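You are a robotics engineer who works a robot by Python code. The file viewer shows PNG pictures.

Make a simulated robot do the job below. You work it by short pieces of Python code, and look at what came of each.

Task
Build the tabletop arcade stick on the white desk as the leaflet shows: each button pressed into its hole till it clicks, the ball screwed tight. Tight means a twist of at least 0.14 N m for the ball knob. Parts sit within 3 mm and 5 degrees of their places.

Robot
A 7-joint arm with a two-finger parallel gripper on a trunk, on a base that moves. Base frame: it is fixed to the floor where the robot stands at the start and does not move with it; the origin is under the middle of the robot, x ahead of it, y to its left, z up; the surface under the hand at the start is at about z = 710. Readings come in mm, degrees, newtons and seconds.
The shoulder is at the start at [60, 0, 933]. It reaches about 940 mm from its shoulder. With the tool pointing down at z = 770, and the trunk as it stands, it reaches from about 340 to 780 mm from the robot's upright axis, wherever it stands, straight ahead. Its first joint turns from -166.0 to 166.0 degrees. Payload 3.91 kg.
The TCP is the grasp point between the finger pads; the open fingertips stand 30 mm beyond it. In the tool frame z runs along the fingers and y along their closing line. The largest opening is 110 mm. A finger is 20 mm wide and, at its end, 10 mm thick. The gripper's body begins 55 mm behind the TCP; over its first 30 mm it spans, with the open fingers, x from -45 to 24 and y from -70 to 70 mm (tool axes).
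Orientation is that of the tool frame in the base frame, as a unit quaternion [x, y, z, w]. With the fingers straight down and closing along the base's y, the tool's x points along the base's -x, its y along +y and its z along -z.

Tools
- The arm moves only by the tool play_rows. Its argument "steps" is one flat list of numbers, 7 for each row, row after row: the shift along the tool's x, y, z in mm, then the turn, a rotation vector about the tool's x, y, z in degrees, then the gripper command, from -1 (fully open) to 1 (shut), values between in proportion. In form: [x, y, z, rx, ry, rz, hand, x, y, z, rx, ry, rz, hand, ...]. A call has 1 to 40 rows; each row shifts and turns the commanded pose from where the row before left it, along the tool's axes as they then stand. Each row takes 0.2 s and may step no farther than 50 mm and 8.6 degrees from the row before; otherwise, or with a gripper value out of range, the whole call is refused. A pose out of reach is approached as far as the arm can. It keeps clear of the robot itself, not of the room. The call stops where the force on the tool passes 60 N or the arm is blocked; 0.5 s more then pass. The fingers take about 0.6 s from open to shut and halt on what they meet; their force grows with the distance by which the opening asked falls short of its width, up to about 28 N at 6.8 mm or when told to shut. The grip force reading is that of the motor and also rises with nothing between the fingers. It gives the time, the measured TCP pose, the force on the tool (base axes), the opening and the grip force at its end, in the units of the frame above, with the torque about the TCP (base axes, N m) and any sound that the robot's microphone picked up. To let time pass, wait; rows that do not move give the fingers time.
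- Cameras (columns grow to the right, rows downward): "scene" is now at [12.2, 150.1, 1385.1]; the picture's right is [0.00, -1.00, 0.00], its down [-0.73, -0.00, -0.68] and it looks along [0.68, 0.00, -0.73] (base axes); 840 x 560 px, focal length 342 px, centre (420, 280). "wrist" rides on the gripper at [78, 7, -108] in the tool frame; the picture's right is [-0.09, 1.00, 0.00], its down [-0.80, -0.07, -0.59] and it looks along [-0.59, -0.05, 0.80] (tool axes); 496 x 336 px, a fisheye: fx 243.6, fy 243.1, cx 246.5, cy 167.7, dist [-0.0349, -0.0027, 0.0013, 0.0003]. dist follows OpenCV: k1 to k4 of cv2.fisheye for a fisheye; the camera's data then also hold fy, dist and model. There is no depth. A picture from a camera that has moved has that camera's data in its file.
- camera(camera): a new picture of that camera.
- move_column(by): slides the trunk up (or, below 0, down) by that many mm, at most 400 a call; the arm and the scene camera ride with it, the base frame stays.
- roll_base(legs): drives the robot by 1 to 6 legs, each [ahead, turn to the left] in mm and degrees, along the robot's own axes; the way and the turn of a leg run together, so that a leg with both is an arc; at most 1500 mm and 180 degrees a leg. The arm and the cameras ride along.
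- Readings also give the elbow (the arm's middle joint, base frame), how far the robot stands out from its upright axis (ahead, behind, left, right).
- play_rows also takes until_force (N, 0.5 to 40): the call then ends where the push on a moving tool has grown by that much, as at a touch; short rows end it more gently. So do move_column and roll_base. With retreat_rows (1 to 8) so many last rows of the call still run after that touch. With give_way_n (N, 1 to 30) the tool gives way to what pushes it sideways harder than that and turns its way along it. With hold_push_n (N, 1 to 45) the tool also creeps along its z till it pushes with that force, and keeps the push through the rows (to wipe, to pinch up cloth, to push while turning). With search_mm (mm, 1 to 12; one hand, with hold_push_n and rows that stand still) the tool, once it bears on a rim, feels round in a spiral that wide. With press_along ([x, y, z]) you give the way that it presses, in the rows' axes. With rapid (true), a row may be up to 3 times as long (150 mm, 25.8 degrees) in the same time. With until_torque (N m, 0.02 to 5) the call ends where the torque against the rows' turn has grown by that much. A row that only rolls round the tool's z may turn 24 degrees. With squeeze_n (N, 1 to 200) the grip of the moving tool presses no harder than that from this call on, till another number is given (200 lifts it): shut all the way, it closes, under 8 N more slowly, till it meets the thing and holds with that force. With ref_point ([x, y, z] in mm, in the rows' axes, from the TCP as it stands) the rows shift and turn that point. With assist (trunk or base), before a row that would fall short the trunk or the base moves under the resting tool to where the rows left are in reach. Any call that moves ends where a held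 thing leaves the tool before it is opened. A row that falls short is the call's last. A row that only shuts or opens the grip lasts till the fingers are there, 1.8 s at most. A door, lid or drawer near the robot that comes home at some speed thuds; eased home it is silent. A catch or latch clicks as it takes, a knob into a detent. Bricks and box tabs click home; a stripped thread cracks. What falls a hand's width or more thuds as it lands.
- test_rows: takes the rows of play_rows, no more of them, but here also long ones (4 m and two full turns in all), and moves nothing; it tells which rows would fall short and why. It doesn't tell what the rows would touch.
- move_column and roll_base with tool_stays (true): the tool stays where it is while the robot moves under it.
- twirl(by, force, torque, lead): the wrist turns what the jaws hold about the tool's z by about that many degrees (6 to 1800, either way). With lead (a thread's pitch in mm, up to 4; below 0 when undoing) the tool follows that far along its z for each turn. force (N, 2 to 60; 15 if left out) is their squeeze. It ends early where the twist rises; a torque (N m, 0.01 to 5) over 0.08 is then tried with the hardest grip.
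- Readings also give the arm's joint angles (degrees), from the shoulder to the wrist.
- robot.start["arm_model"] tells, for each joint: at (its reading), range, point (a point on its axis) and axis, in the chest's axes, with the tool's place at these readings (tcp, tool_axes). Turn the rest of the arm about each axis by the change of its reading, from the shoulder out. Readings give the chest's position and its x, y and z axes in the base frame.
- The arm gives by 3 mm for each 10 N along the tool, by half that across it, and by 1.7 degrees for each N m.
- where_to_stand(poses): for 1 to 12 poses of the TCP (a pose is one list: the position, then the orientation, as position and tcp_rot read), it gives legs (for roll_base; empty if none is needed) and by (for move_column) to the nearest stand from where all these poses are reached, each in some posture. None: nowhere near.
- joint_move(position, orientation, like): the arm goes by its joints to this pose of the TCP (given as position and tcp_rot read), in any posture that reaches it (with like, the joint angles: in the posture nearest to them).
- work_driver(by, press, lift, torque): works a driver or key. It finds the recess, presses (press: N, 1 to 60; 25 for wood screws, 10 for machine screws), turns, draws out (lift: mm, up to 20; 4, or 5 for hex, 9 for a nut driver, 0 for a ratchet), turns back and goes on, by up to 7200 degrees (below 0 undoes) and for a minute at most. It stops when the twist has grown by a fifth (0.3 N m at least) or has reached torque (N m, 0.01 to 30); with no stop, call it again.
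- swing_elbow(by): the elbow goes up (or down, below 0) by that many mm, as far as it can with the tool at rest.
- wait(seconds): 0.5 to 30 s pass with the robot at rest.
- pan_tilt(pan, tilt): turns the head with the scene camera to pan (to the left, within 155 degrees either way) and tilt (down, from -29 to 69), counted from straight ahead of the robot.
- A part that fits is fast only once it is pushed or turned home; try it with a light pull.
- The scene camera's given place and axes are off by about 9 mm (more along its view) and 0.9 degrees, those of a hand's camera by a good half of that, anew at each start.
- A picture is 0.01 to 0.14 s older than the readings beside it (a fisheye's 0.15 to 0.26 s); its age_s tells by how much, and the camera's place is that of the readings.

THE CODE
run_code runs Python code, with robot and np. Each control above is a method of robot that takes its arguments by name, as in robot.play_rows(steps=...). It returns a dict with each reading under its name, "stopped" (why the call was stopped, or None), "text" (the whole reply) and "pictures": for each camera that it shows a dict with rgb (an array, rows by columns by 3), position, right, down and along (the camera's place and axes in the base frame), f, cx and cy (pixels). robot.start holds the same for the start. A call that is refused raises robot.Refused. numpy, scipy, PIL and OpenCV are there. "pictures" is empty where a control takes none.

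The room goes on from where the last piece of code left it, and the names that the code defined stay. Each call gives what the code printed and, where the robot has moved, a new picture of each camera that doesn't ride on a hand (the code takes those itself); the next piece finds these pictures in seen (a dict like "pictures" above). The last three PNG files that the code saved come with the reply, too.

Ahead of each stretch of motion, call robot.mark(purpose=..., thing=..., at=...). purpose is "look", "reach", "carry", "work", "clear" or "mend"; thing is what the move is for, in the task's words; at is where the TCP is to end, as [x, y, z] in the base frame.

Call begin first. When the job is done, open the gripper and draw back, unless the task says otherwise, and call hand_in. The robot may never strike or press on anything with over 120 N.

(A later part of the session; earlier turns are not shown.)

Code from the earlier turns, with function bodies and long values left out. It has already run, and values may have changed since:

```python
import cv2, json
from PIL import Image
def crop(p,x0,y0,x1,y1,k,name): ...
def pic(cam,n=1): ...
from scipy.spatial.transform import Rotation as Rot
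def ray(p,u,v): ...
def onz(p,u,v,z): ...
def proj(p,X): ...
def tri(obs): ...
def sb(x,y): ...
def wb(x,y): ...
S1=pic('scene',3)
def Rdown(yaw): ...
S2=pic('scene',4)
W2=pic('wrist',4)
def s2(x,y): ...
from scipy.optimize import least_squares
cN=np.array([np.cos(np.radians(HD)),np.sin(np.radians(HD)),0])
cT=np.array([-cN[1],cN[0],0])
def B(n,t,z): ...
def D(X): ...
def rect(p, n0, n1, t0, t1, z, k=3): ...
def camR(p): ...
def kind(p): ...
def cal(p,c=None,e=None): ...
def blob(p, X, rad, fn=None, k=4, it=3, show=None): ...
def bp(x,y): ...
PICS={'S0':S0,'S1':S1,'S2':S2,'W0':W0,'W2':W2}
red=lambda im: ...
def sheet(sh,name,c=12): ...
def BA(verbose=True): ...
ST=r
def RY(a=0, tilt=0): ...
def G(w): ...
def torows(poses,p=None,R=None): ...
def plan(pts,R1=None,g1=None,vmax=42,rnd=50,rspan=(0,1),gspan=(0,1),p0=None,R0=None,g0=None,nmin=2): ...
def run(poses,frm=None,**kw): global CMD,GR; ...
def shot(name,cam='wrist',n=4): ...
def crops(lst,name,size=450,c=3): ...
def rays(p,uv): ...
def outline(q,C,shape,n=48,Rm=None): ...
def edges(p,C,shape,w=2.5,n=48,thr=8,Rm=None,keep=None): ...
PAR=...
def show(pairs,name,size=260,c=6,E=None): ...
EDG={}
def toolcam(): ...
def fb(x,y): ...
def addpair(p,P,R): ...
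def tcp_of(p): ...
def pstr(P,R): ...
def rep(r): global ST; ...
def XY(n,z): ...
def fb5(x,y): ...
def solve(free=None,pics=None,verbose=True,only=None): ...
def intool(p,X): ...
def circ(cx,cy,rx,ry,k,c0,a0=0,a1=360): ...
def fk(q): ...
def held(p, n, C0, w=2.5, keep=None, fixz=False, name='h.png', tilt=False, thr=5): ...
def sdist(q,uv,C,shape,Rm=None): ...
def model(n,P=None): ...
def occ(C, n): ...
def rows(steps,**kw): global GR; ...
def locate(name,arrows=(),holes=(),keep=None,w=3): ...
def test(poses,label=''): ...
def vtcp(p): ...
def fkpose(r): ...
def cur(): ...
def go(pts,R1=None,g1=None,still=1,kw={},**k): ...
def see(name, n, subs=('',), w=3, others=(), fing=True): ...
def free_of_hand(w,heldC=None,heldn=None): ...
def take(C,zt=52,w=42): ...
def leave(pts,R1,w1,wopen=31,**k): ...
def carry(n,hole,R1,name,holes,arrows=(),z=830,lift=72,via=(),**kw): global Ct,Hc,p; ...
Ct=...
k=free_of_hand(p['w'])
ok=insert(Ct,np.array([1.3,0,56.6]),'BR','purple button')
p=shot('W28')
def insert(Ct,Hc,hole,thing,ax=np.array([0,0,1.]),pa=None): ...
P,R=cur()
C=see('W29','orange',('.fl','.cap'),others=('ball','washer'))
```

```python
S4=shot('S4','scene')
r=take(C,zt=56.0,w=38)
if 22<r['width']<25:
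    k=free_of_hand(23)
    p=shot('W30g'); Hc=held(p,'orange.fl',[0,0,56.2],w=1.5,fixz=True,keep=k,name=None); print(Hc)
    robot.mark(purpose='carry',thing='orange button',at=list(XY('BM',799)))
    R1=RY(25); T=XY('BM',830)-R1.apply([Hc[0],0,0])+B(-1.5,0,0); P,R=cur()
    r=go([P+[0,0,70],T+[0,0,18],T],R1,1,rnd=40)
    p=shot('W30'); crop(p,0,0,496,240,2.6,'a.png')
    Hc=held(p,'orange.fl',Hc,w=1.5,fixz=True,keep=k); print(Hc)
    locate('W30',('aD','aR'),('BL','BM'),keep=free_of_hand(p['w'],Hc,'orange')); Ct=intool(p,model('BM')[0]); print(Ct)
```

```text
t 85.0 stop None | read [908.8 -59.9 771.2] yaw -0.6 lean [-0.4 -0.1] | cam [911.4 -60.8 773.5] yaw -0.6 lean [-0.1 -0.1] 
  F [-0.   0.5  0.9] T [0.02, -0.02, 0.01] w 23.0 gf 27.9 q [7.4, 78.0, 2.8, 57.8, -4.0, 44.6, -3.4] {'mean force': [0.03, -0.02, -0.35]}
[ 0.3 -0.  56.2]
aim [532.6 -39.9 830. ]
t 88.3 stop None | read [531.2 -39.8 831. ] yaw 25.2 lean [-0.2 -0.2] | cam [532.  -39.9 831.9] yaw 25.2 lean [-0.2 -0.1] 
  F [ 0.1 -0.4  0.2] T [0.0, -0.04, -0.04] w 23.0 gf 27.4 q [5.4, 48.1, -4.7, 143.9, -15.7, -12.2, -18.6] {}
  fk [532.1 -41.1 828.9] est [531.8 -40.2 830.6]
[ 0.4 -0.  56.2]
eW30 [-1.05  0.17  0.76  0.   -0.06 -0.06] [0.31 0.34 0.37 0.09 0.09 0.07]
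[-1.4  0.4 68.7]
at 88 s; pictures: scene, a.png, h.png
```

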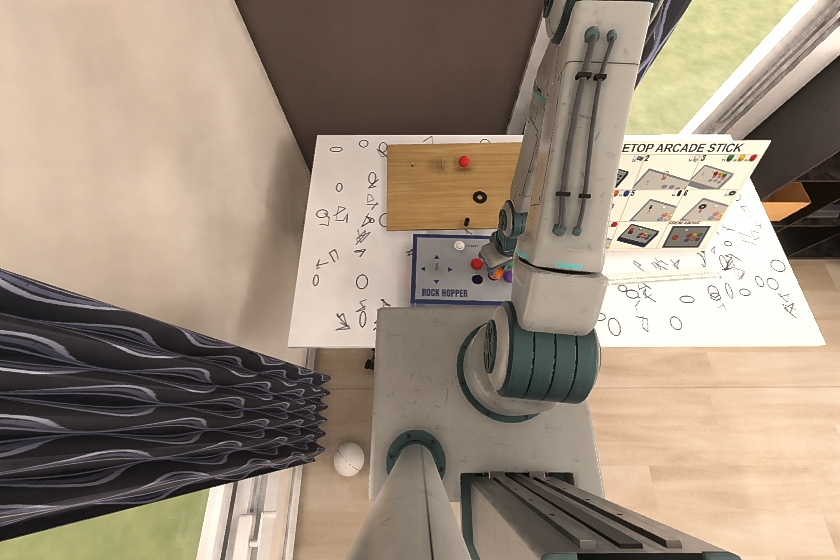

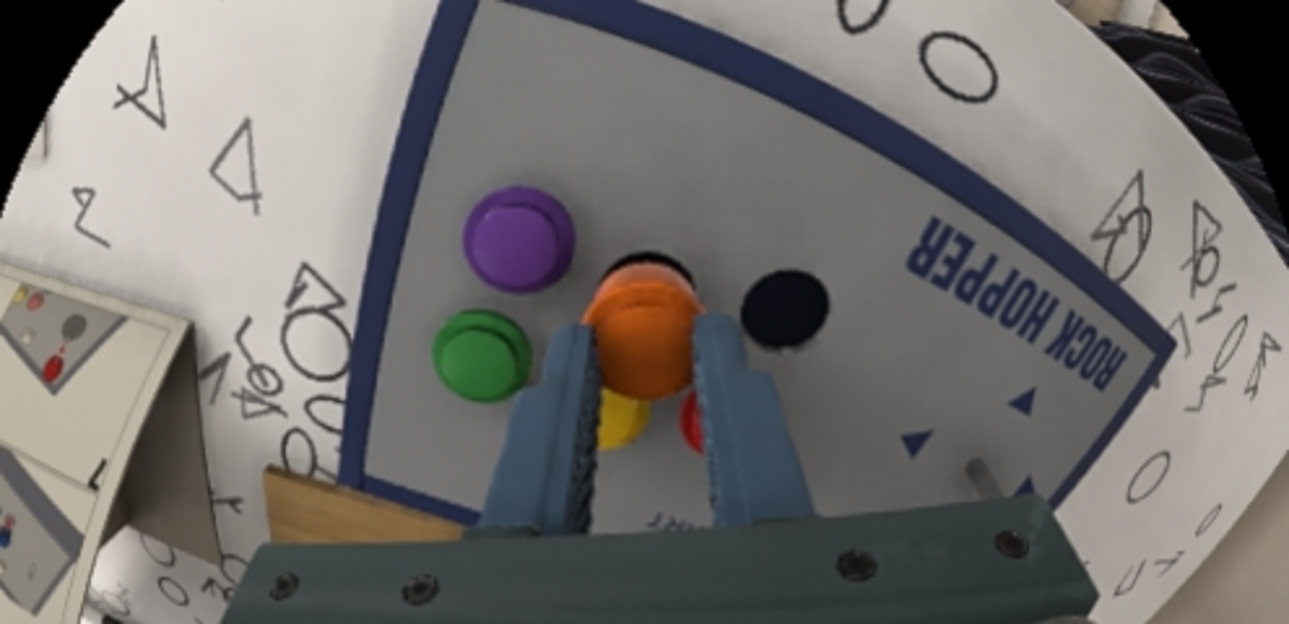

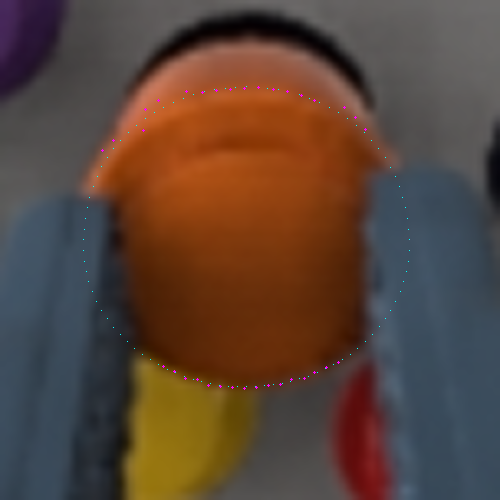

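```python
ok=insert(Ct,Hc,'BM','orange button'); print(ok)
p=shot('W31'); crop(p,120,40,380,200,4,'c.png')
X,e=tri([(cal(S4),597,130.5),(cal(W2),*wb(436,508)),(cal(PICS['W3']),115/2.8-.5,669/2.8-.5),(cal(PICS['W29']),122/2.6-.5,605/2.6-.5)]); print('blue',D(X),e)
PAR['blue']=X-[0,0,15]
bl=[(a,'blue') for a in('S4','W2','W3','W29','W30g')]
for it in range(3):
    for a,n in bl: EDG[a,n]=edges(PICS[a],*model(n),w=1.5,n=32,thr=5,keep=free_of_hand(110) if a=='W2' else None)
    solve(free=['blue'],verbose=False)
print(D(PAR['blue'])); show(bl,'b.png',280)
crops([(PICS['W29'],50,255,50),(PICS['W3'],50,255,50),(PICS['W26'],60,215,50),(PICS['W23'],50,190,50),(PICS['W20'],450,170,45),(W2,200,195,50)],'a.png')
```

```text
t 90.2 stop None | read [532.3 -38.6 800.9] yaw 25.2 lean [-0.2 -0.2] | cam [533.7 -39.4 802.2] yaw 25.1 lean [-0.2 -0.2] 
  F [-0.6 -0.1  0.2] T [0.01, 0.02, 0.03] w 23.0 gf 28.1 q [4.5, 53.9, -5.1, 141.3, -14.8, -15.3, -18.5] {}
went 29.78003336312679 of 30.14321792428192
t 91.0 stop None | read [533.4 -39.5 797.8] yaw 25.1 lean [ 0.  -0.2] | cam [534.7 -38.6 799.8] yaw 25.0 lean [ 0.  -0.1] 
  F [ 1.  -0.2 32.5] T [0.0, 0.07, -0.07] w 23.3 gf 27.4 q [4.5, 54.6, -5.1, 140.9, -14.8, -15.7, -18.4] {'mean force': [0.2, 0.32, 18.01], 'heard': 'snap'}
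t 91.9 stop None | read [533.4 -39.5 797.8] yaw 25.2 lean [ 0.  -0.2] | cam [534.6 -38.7 799.8] yaw 25.0 lean [ 0.  -0.1] 
  F [ 1.2 -0.3 -3.1] T [0.02, 0.0, -0.04] w 23.3 gf 27.8 q [4.5, 54.4, -5.1, 141.2, -14.8, -15.9, -18.5] {'mean force': [2.45, 0.26, -2.76]}
True
blue [1066.4 -437.5  720.1] [1.4311251933659508, 1.6510048171674618, 0.5395510697865759, 0.18512636120658088]
[1067.1 -436.6  708.4]
at 92 s; pictures: scene, c.png, b.png, a.png
```

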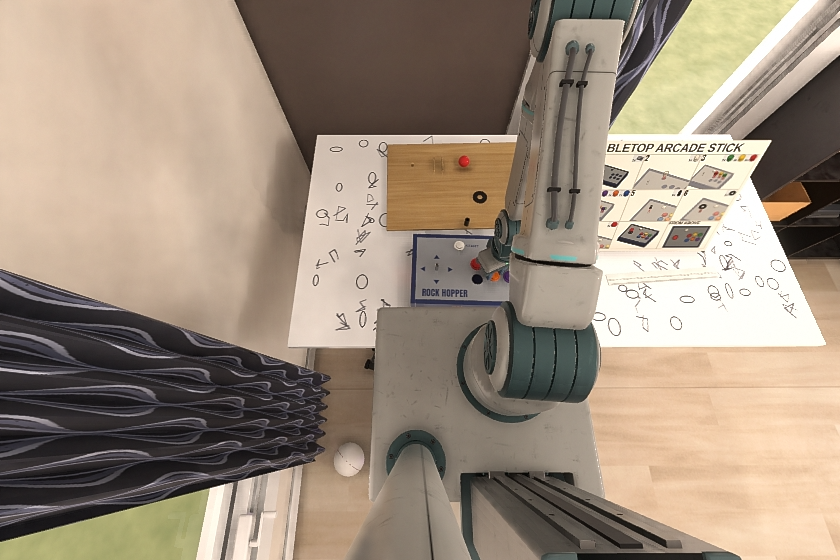

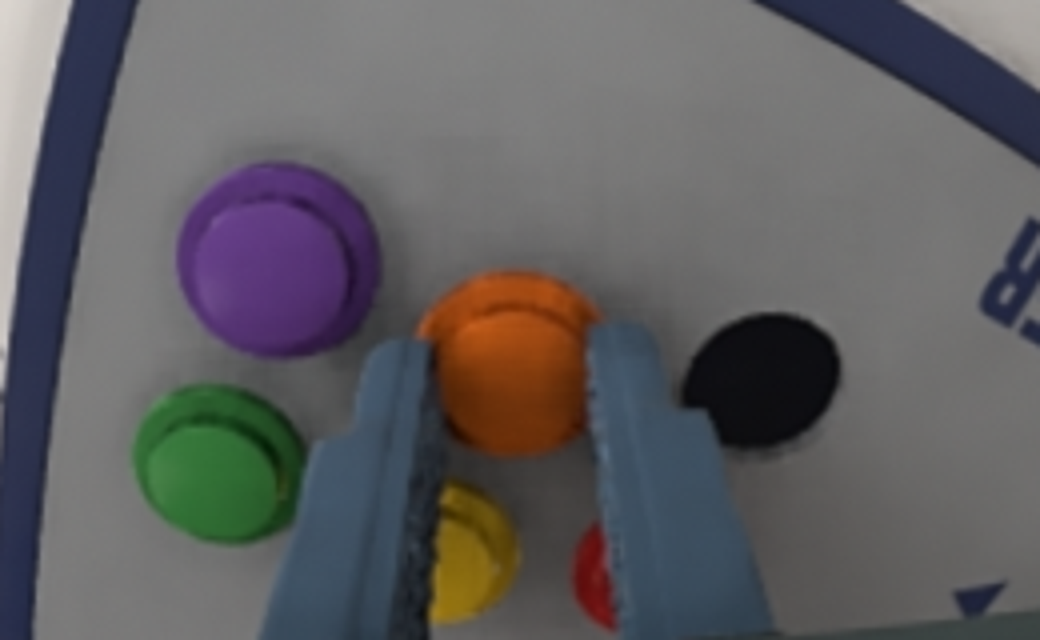

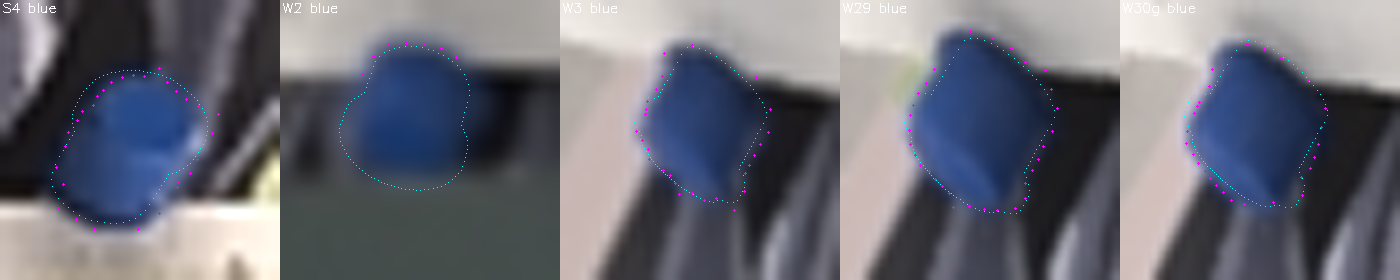

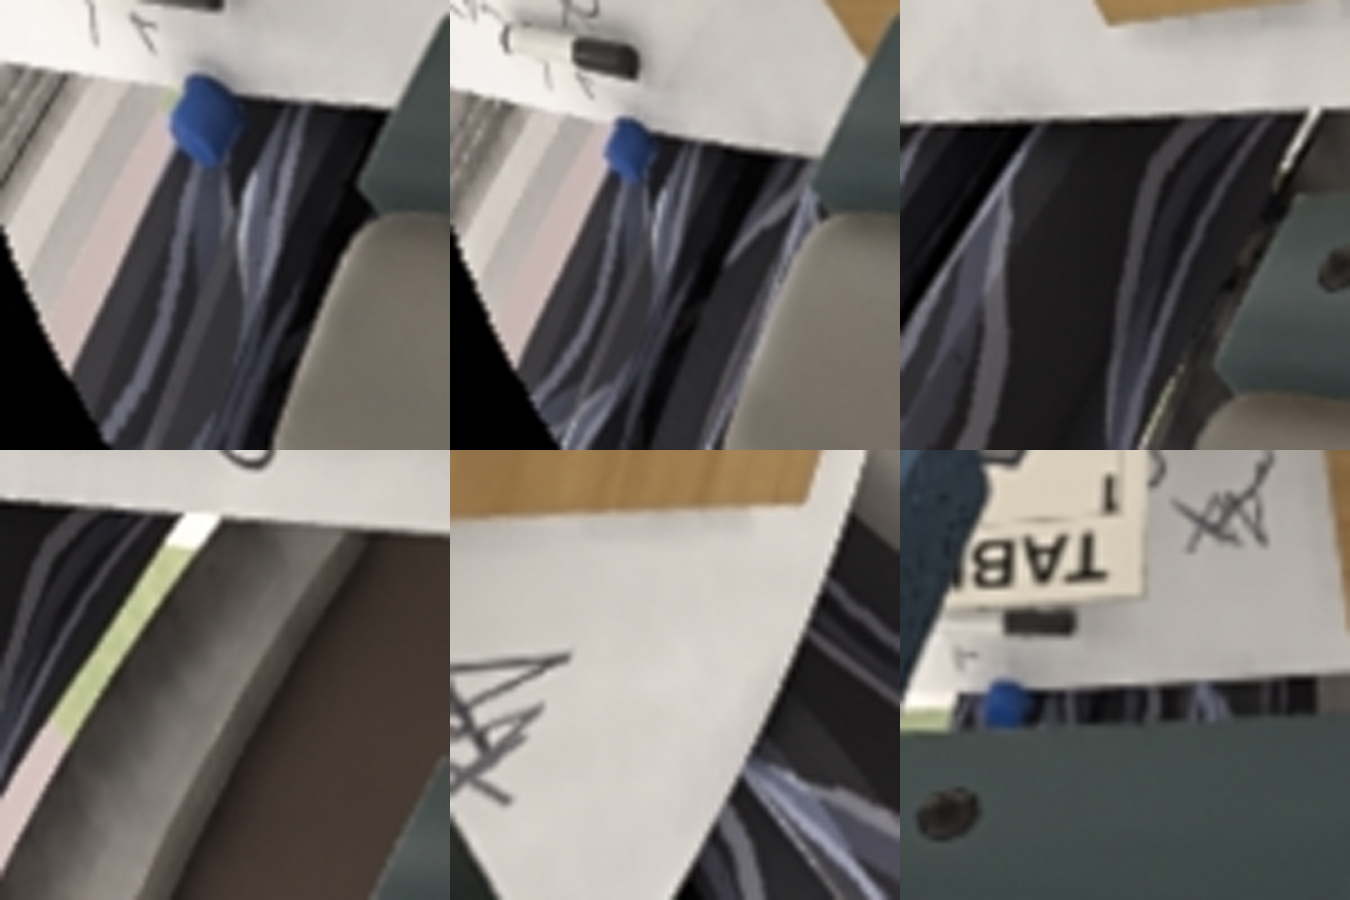

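```python
for k_ in bl: EDG.pop(k_,None)
Xb=X.copy(); sh=[]; vis=[]
for a,p in PICS.items():
    q=cal(p); uv=proj(q,Xb); H,Wd=p['rgb'].shape[:2]
    if 0<uv[0]<Wd and 0<uv[1]<H and (Xb-q['position'])@q['along']>0:
        c=p['rgb'][int(round(uv[1])),int(round(uv[0]))].astype(float)
        if c[2]>1.7*c[0] and c[2]>1.35*c[1]: vis.append(a)
print(vis)
def virt(p,X,half=35,size=400):
    q=cal(p); d=X-q['position']; d/=np.linalg.norm(d); rt=np.cross(d,[0,0,1]); rt/=np.linalg.norm(rt); dn=np.cross(d,rt)
    s=((np.arange(size)+.5)/size-.5)*2*half; XX=X+s[None,:,None]*rt+s[:,None,None]*dn
    uv=proj(q,XX).astype(np.float32); im=cv2.remap(p['rgb'],uv[...,0],uv[...,1],cv2.INTER_LANCZOS4)
    return im,uv
for a in vis:
    im,_=virt(PICS[a],Xb); im=(255*(im/255.)**.7).astype(np.uint8); cv2.putText(im,a+str(D(PICS[a]['position']-Xb).round()),(2,14),0,.5,(255,0,0)); sh.append(im)
sheet(sh,'a.png',4)
```

```text
['W2', 'W3', 'W4', 'W5', 'W20', 'W21g', 'W29', 'S4', 'W30g', 'W30', 'W31']
at 92 s; pictures: a.png
```

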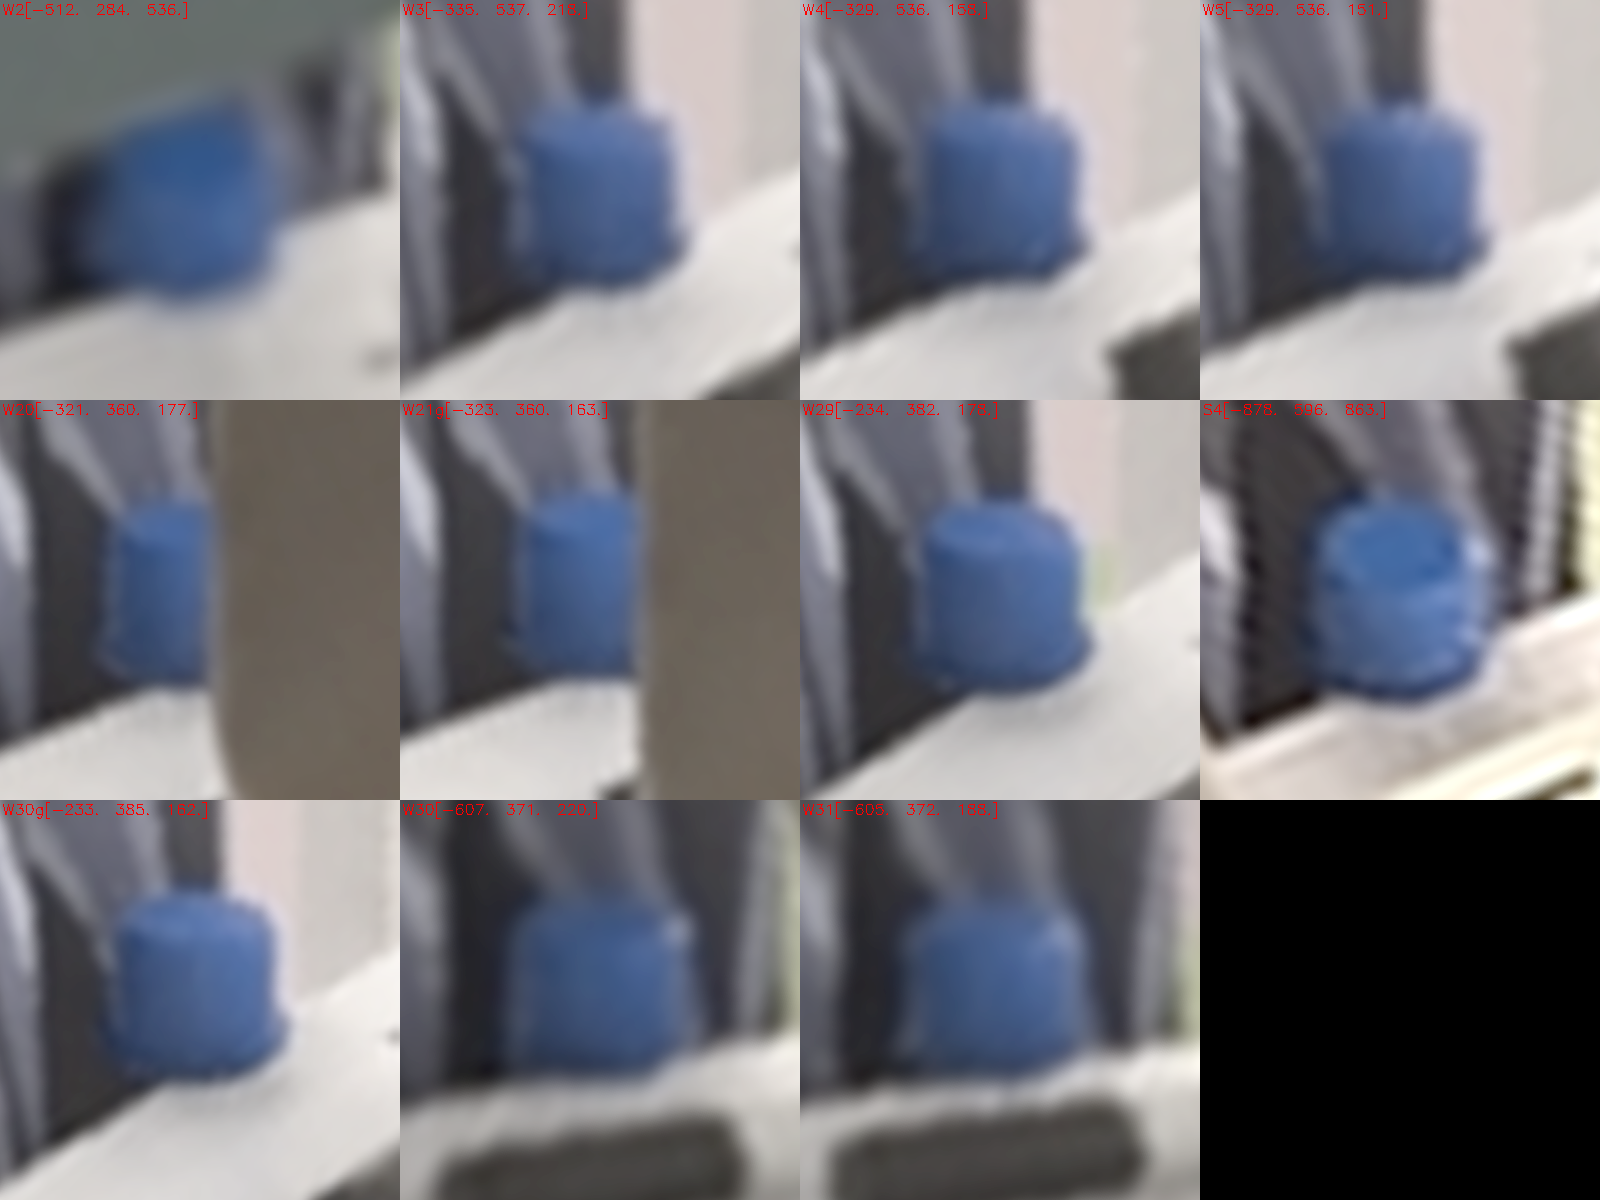

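```python
SH=model('red')[1]; SH=[(13.5,0,18.8)]+SH[1:]
def Rax(a,b): return (Rot.from_rotvec(np.radians(a)*cT-np.radians(b)*cN)*Rot.from_euler('x',180,degrees=True)).as_matrix()
x=np.r_[Xb+[0,0,13],0,0]; use=['W3','W5','W29','W30g','S4','W30','W31']
for it in range(4):
    EE={a:edges(PICS[a],x[:3],SH,w=1.3,n=40,thr=4,Rm=Rax(*x[3:])) for a in use}
    s=least_squares(lambda x:np.concatenate([sdist(cal(PICS[a]),EE[a],x[:3],SH,Rax(*x[3:]))/.4 for a in use]),x,loss='cauchy'); x=s.x
print('body end',D(x[:3]),'lean n,t',x[3:])
# desk height from scribbles
def ncc(a,b): a=a-a.mean(); b=b-b.mean(); return (a*b).sum()/np.sqrt((a*a).sum()*(b*b).sum())
def hp(im): g=im.astype(np.float32).mean(-1); return g-cv2.GaussianBlur(g,(0,0),6)
print([(z,round(float(ncc(hp(rect(cal(PICS['W29']),810,930,-235,-190,z,2)[0]),hp(rect(cal(PICS['W20']),810,930,-235,-190,z,2)[0]))),2),round(float(ncc(hp(rect(cal(PICS['W29']),810,930,-235,-190,z,2)[0]),hp(rect(cal(S2),810,930,-235,-190,z,2)[0]))),2)) for z in range(706,718)])
ims=[]
for a in('W29','W3','W26','S4'):
    im=rect(cal(PICS[a]),1020,1100,-500,100,711,2.5)[0]; im[100,::4]=[255,0,0]; ims.append(im)
Image.fromarray(np.vstack(ims)).save('a.png')
# the wall plane as seen by several pictures, for two depths
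def wall(p,n,k=1.1):
    ts=100-(np.arange(int(700*k))+.5)/k; zs=1000-(np.arange(int(400*k))+.5)/k
    X=n*cN+ts[None,:,None]*cT+zs[:,None,None]*np.array([0,0,1.]); uv=proj(cal(p),X).astype(np.float32)
    im=cv2.remap(p['rgb'],uv[...,0],uv[...,1],cv2.INTER_CUBIC); im=(255*(im/255.)**.7).astype(np.uint8); im[::4,::110]=[255,0,0]; return im
sheet([wall(PICS[a],1100) for a in('W29','W3','S0','S4','W26','W31')],'b.png',2)
```

```text
body end [1065.1 -434.5  733.9] lean n,t [-3.   6.9]
[(706, 0.82, 0.68), (707, 0.89, 0.78), (708, 0.89, 0.77), (709, 0.84, 0.64), (710, 0.73, 0.45), (711, 0.6, 0.24), (712, 0.45, 0.06), (713, 0.3, -0.07), (714, 0.17, -0.14), (715, 0.07, -0.15), (716, -0.0, -0.13), (717, -0.03, -0.09)]
at 92 s; pictures: a.png, b.png
```

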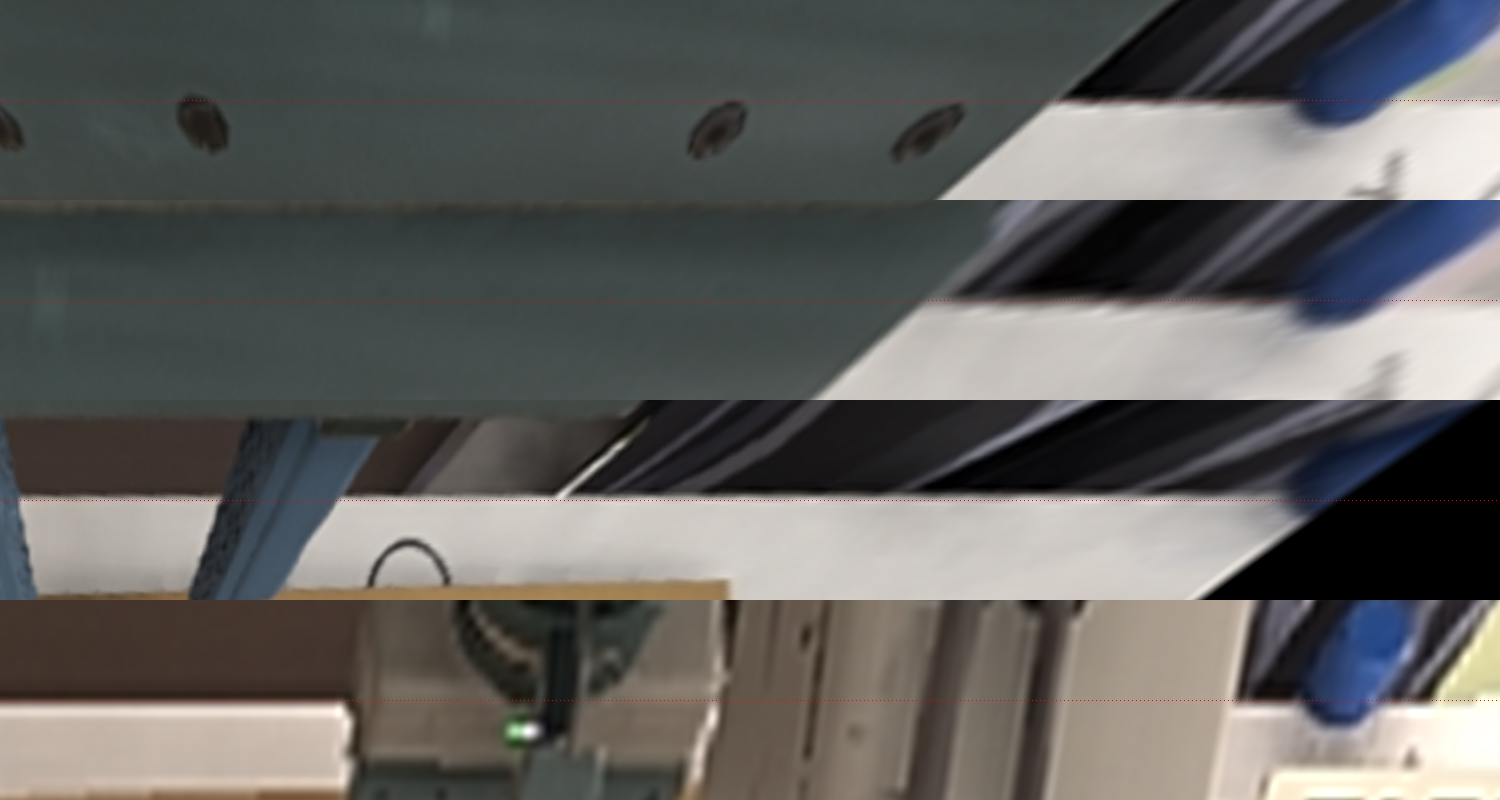

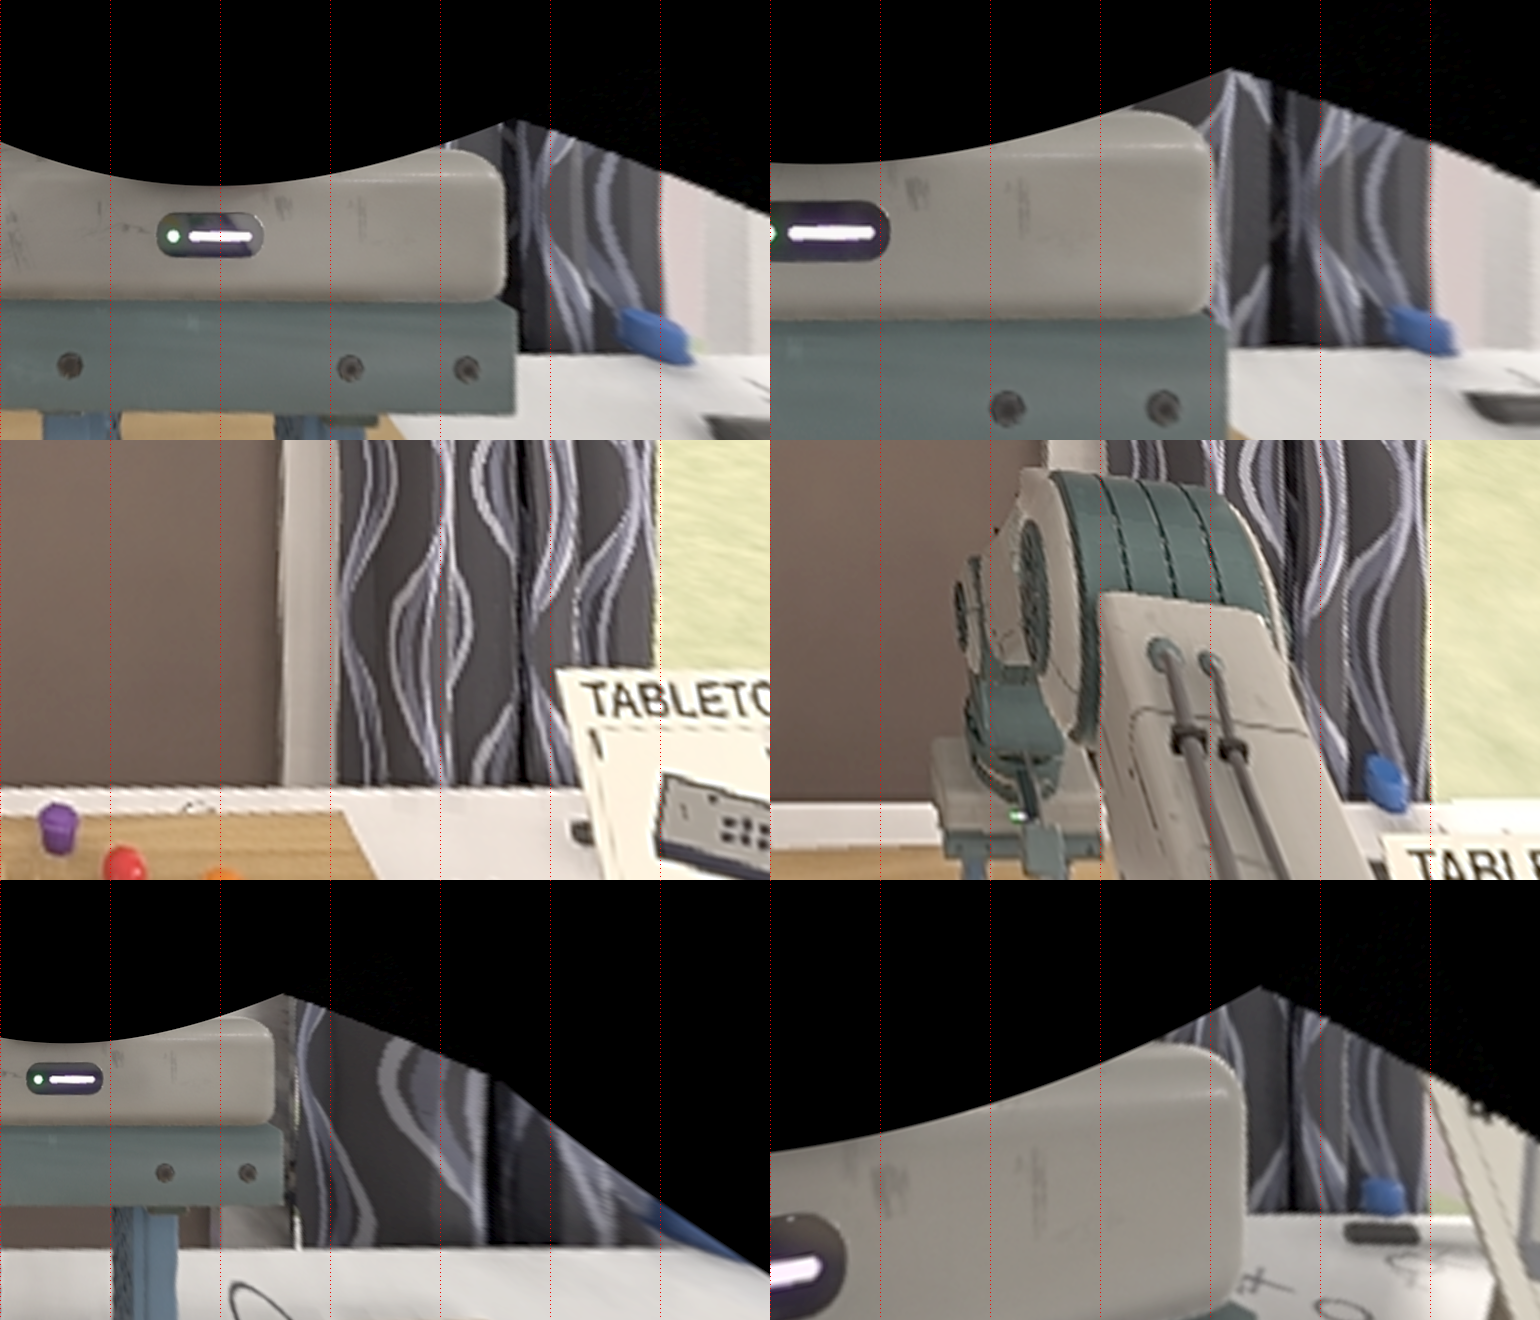

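```python
for a,uv in (('W24',(170/2.6,168/2.6)),('W13',(173/2.6,143/2.6))):
    for z in(450,350,300,250,200,150): print(a,z,D(onz(cal(PICS[a]),*uv,z))-[204,10,0])
for uv in[(460.5,235),(469,241.5),(480,232)]: print('paper',D(onz(cal(S1),*uv,30)))
for uv in[(355,313),(353,345)]: print('car',D(onz(cal(S1),*uv,40)))
crops([(PICS['W24'],55,60,55),(PICS['W13'],55,60,55),(PICS['W21'],55,60,55),(S2,365,350,40),(S4,365,355,40),(S1,470,236,25)],'a.png')
print(ST['elbow'],D(ST['elbow']),ST['stands out'])
```

```text
W24 450 [ -62.6 -120.5  450. ]
W24 350 [-145.8 -161.3  350. ]
W24 300 [-187.4 -181.7  300. ]
W24 250 [-229.  -202.1  250. ]
W24 200 [-270.6 -222.5  200. ]
W24 150 [-312.2 -242.9  150. ]
W13 450 [ -57.  -148.1  450. ]
W13 350 [-140.3 -174.8  350. ]
W13 300 [-182.  -188.2  300. ]
W13 250 [-223.7 -201.6  250. ]
W13 200 [-265.4 -215.   200. ]
W13 150 [-307.  -228.3  150. ]
paper [ 684.  -267.9   30. ]
paper [ 642.1 -291.7   30. ]
paper [ 671.2 -355.5   30. ]
car [479.1 261.   40. ]
car [357.5 299.8  40. ]
[572.9, 162.9, 1347.8] [ 595.2  -23.1 1347.8] [459.0, 257.0, 258.0, 258.0]
at 92 s; pictures: a.png
```

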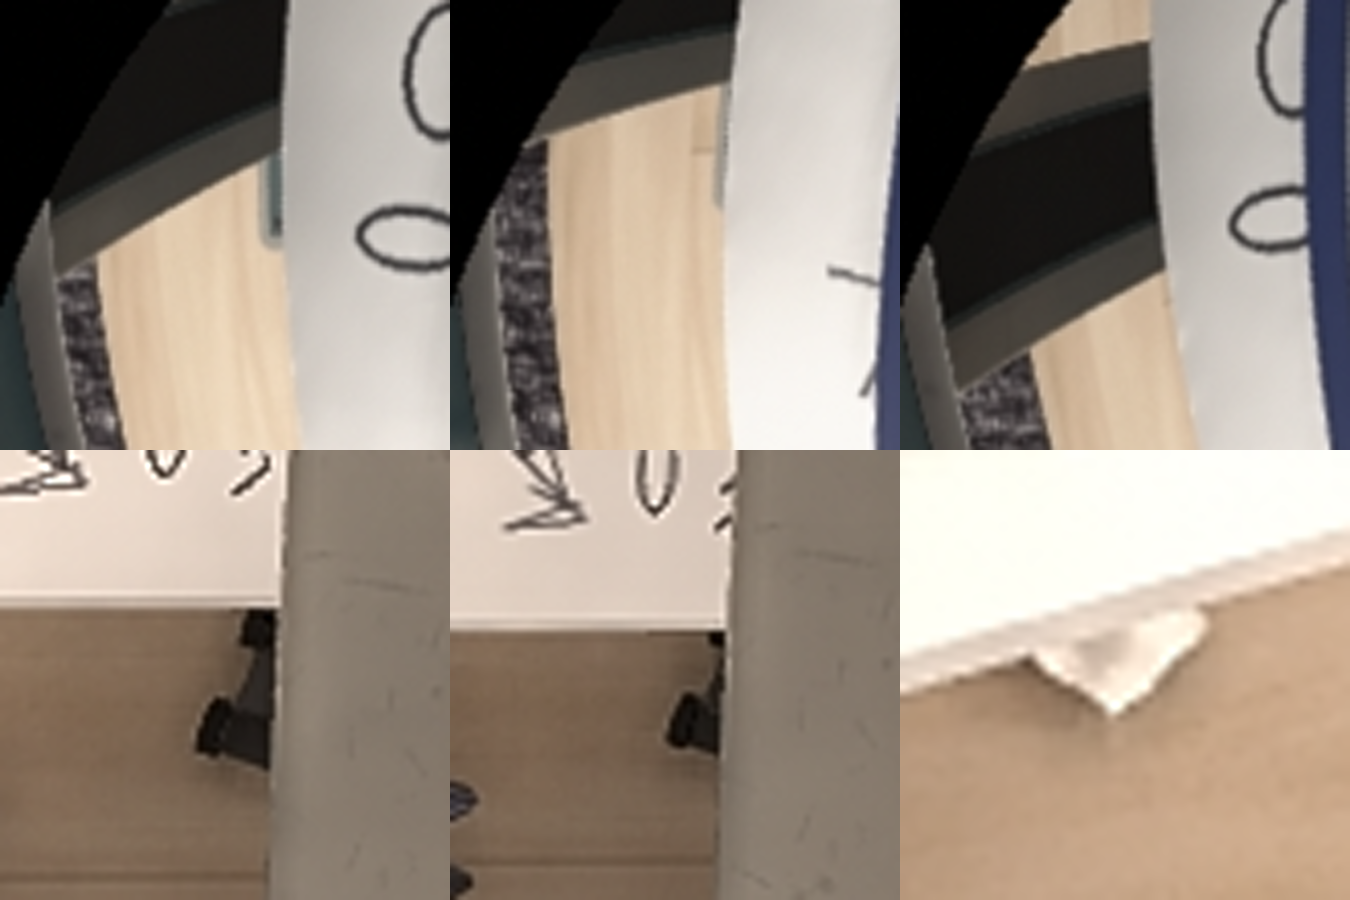

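```python
def onn(p,u,v,n):
    o,d=ray(cal(p),u,v); return D(o+d*(n-o@cN)/(d@cN))
print('platform lower corner',onn(PICS['W21'],122/2.6,500/2.6,366),onn(PICS['W24'],128/2.6,518/2.6,366))
for uv in[(464,473),(573,473),(378,307)]: print('column/platform',D(onz(cal(S4),*uv,773+225))-[204,10,0])
for uv in[(300,346),(700,346)]: print('desk edge',D(onz(cal(S4),*uv,707.5)))
for uv in[(345,273),(385,262),(436,245)]: print('control',D(onz(cal(S1),*uv,675)))
LF=np.array([779,0,972.])
def clearance(P,R,S):
    Wc=D(P-R.apply([0,0,205])); v=S-Wc; L=np.linalg.norm(v); u=v/L; up=np.array([0,0,1.])-u[2]*u; up/=np.linalg.norm(up)
    c=np.clip((352**2+L*L-382**2)/(2*352*L),-1,1); E=Wc+352*(c*u+np.sqrt(1-c*c)*up)
    pts=Wc+np.linspace(0,1,60)[:,None]*(E-Wc)
    edge=np.stack([np.full(60,780.),np.clip(pts[:,1],-672,-239),np.minimum(pts[:,2],972)],1)
    return np.linalg.norm(pts-edge,axis=1).min(),L,E
for th in(30,33,36): print(th,clearance(B(1067,-435,723)-RY(0,th).apply([0,0,32.8]),RY(0,th),np.array([427,-45,1157])))
```

```text
platform lower corner [ 366.  -117.5  799.1] [ 366.  -128.3  800.4]
column/platform [-91.6  77.4 998. ]
column/platform [-92.7 -85.5 998. ]
column/platform [167.8 215.9 998. ]
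desk edge [360.8 455.1 707.5]
desk edge [ 355.7 -567.   707.5]
control [355.4 203.2 675. ]
control [353.6 114.3 675. ]
control [358.3  -5.3 675. ]
30 (np.float64(92.41532203871415), np.float64(689.6783235644662), array([ 732.8, -273.9, 1156.1]))
33 (np.float64(86.0084559416891), np.float64(683.8969985079216), array([ 730.5, -276.9, 1159.3]))
36 (np.float64(78.75201058963496), np.float64(678.7509796313204), array([ 728.2, -279.9, 1160.8]))
at 92 s; pictures: none, as the robot has not moved
```

```python
Rb=RY(0,33); Tb=B(1067,-435,723)-Rb.apply([0,0,32.8])
robot.mark(purpose='reach',thing='blue button',at=list(Tb))
P,R=cur()
r=leave([P+B(4,0,45),B(660,30,885),B(760,110,890)],RY(22,22),46,rnd=45)
r=robot.roll_base(legs=[[172,-22]]); rep(r); print(r['robot x, y, heading'],D(r['chest position']),D(r['elbow']))
p=shot('W32'); S5=shot('S5','scene'); crop(p,0,0,496,336,2.6,'a.png')
```

```text
aim [760. 110. 890.]
t 94.8 stop None | read [758.5 110.5 890. ] yaw 22.1 lean [20.2  8.2] | cam [759.3 109.3 891.9] yaw 22.2 lean [20.5  8.3] 
  F [-0.9 -0.4  0.4] T [0.04, 0.01, -0.01] w 46.5 gf 0.0 q [-4.1, 44.6, 6.9, 118.9, -6.3, -4.6, -7.8] {}
  est [758.7 110.2 890.4]
t 96.6 stop None | read [ 924.2 -134.2  890.5] yaw 0.6 lean [22.   0.4] | cam [ 925.4 -133.8  890.7] yaw 0.4 lean [22.1  0.3] 
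  F [-0.1  0.1  0.4] T [-0.01, 0.0, 0.0] w 46.5 gf 0.1 q [-4.0, 44.6, 6.9, 118.9, -6.4, -4.7, -7.9] {}
[362.6, 92.0, -3.7] [ 372.1  -22.1 1160.2] [ 708.4 -129.1 1405. ]
at 97 s; pictures: scene, a.png
```

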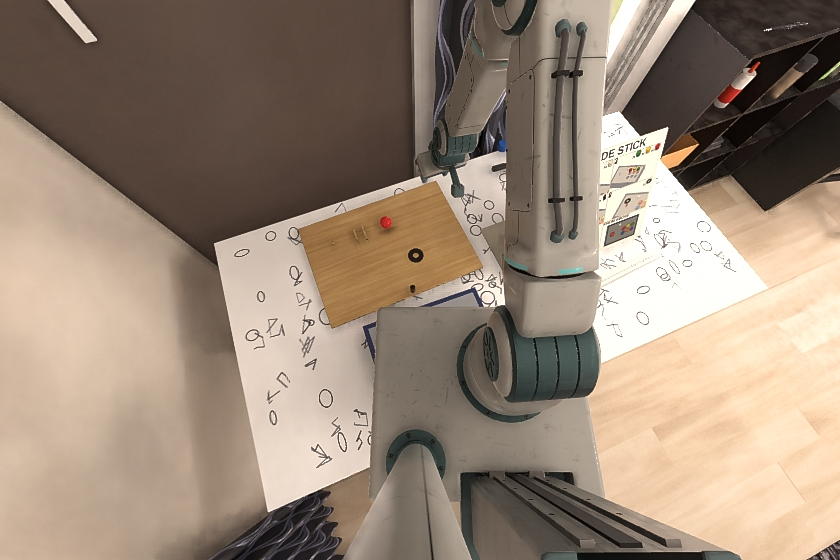

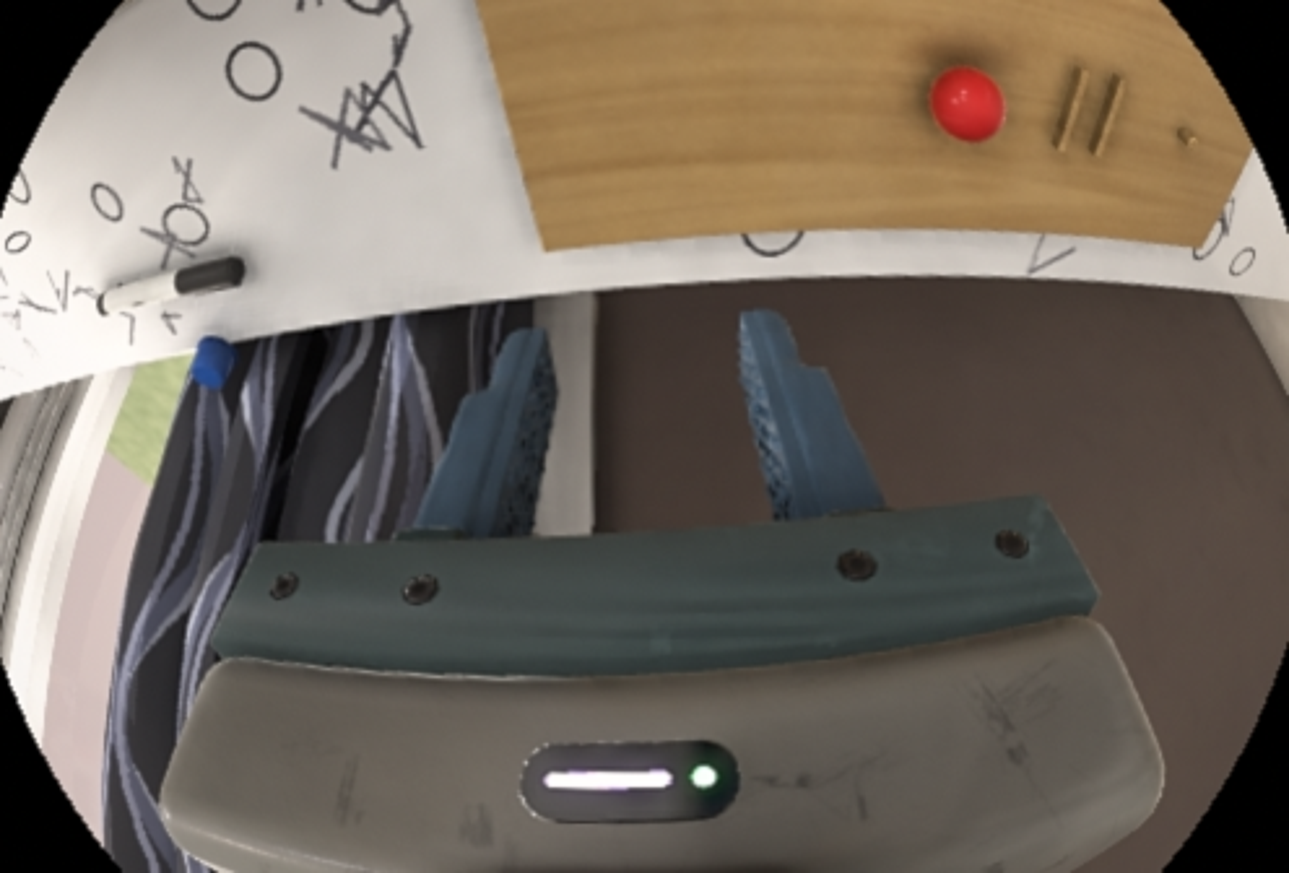

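```python
Sh=D(np.array(ST['chest position'])+60*np.array(ST['chest axes'][0])); print(Sh,clearance(*cur(),Sh))
Th=Tb+B(-14,0,48)
ps=plan([B(1022,-215,872),Th+B(-3,0,30),Th],Rb,G(46),rnd=70,vmax=36,rspan=(0,.8))
cl=[round(float(clearance(P,R,Sh)[0])) for P,R,g in ps]; print(cl); print([D(P+R.apply([95,7,-115])).round().tolist() for P,R,g in ps])
t=robot.test_rows(steps=torows(ps+[(Tb,Rb,0)])); print(t['text'])
if min(cl)>85 and 'every row' in t['text']:
    r=run(ps+[ps[-1]]); print(D(r['elbow']),clearance(*cur(),Sh))
    p=shot('W33'); S6=shot('S6','scene'); crop(p,0,0,496,336,2.6,'a.png'); crop(S6,420,60,700,260,4,'b.png')
```

```text
[ 427.8  -44.5 1160.2] (np.float64(164.76311412419943), np.float64(437.03521947625035), array([ 714.6, -106.2, 1404.8]))
[161, 158, 157, 158, 160, 161, 158, 151, 145, 138, 132, 126, 117, 110]
[[802.0, -136.0, 958.0], [816.0, -148.0, 953.0], [833.0, -163.0, 948.0], [852.0, -182.0, 941.0], [869.0, -207.0, 933.0], [881.0, -237.0, 923.0], [886.0, -270.0, 914.0], [886.0, -304.0, 904.0], [887.0, -337.0, 895.0], [888.0, -367.0, 887.0], [889.0, -395.0, 879.0], [890.0, -417.0, 870.0], [892.0, -428.0, 856.0], [893.0, -428.0, 843.0]]
every row is in reach
aim [1035.1 -435.   798.5]
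t 99.8 stop None | read [1035.5 -434.8  798.8] yaw -0.0 lean [33.   0.2] | cam [1035.1 -434.6  797.9] yaw -0.1 lean [33.1  0.2] 
  F [-0.3  0.2  0.3] T [0.01, 0.03, 0.01] w 46.5 gf 0.0 q [33.7, 81.3, 34.1, 63.9, -23.5, 17.3, -34.5] {}
[ 660.8 -346.9 1184.5] (np.float64(110.22940759592555), np.float64(659.3929129804429), array([ 724.7, -278.6, 1214.5]))
at 100 s; pictures: scene, a.png, b.png
```

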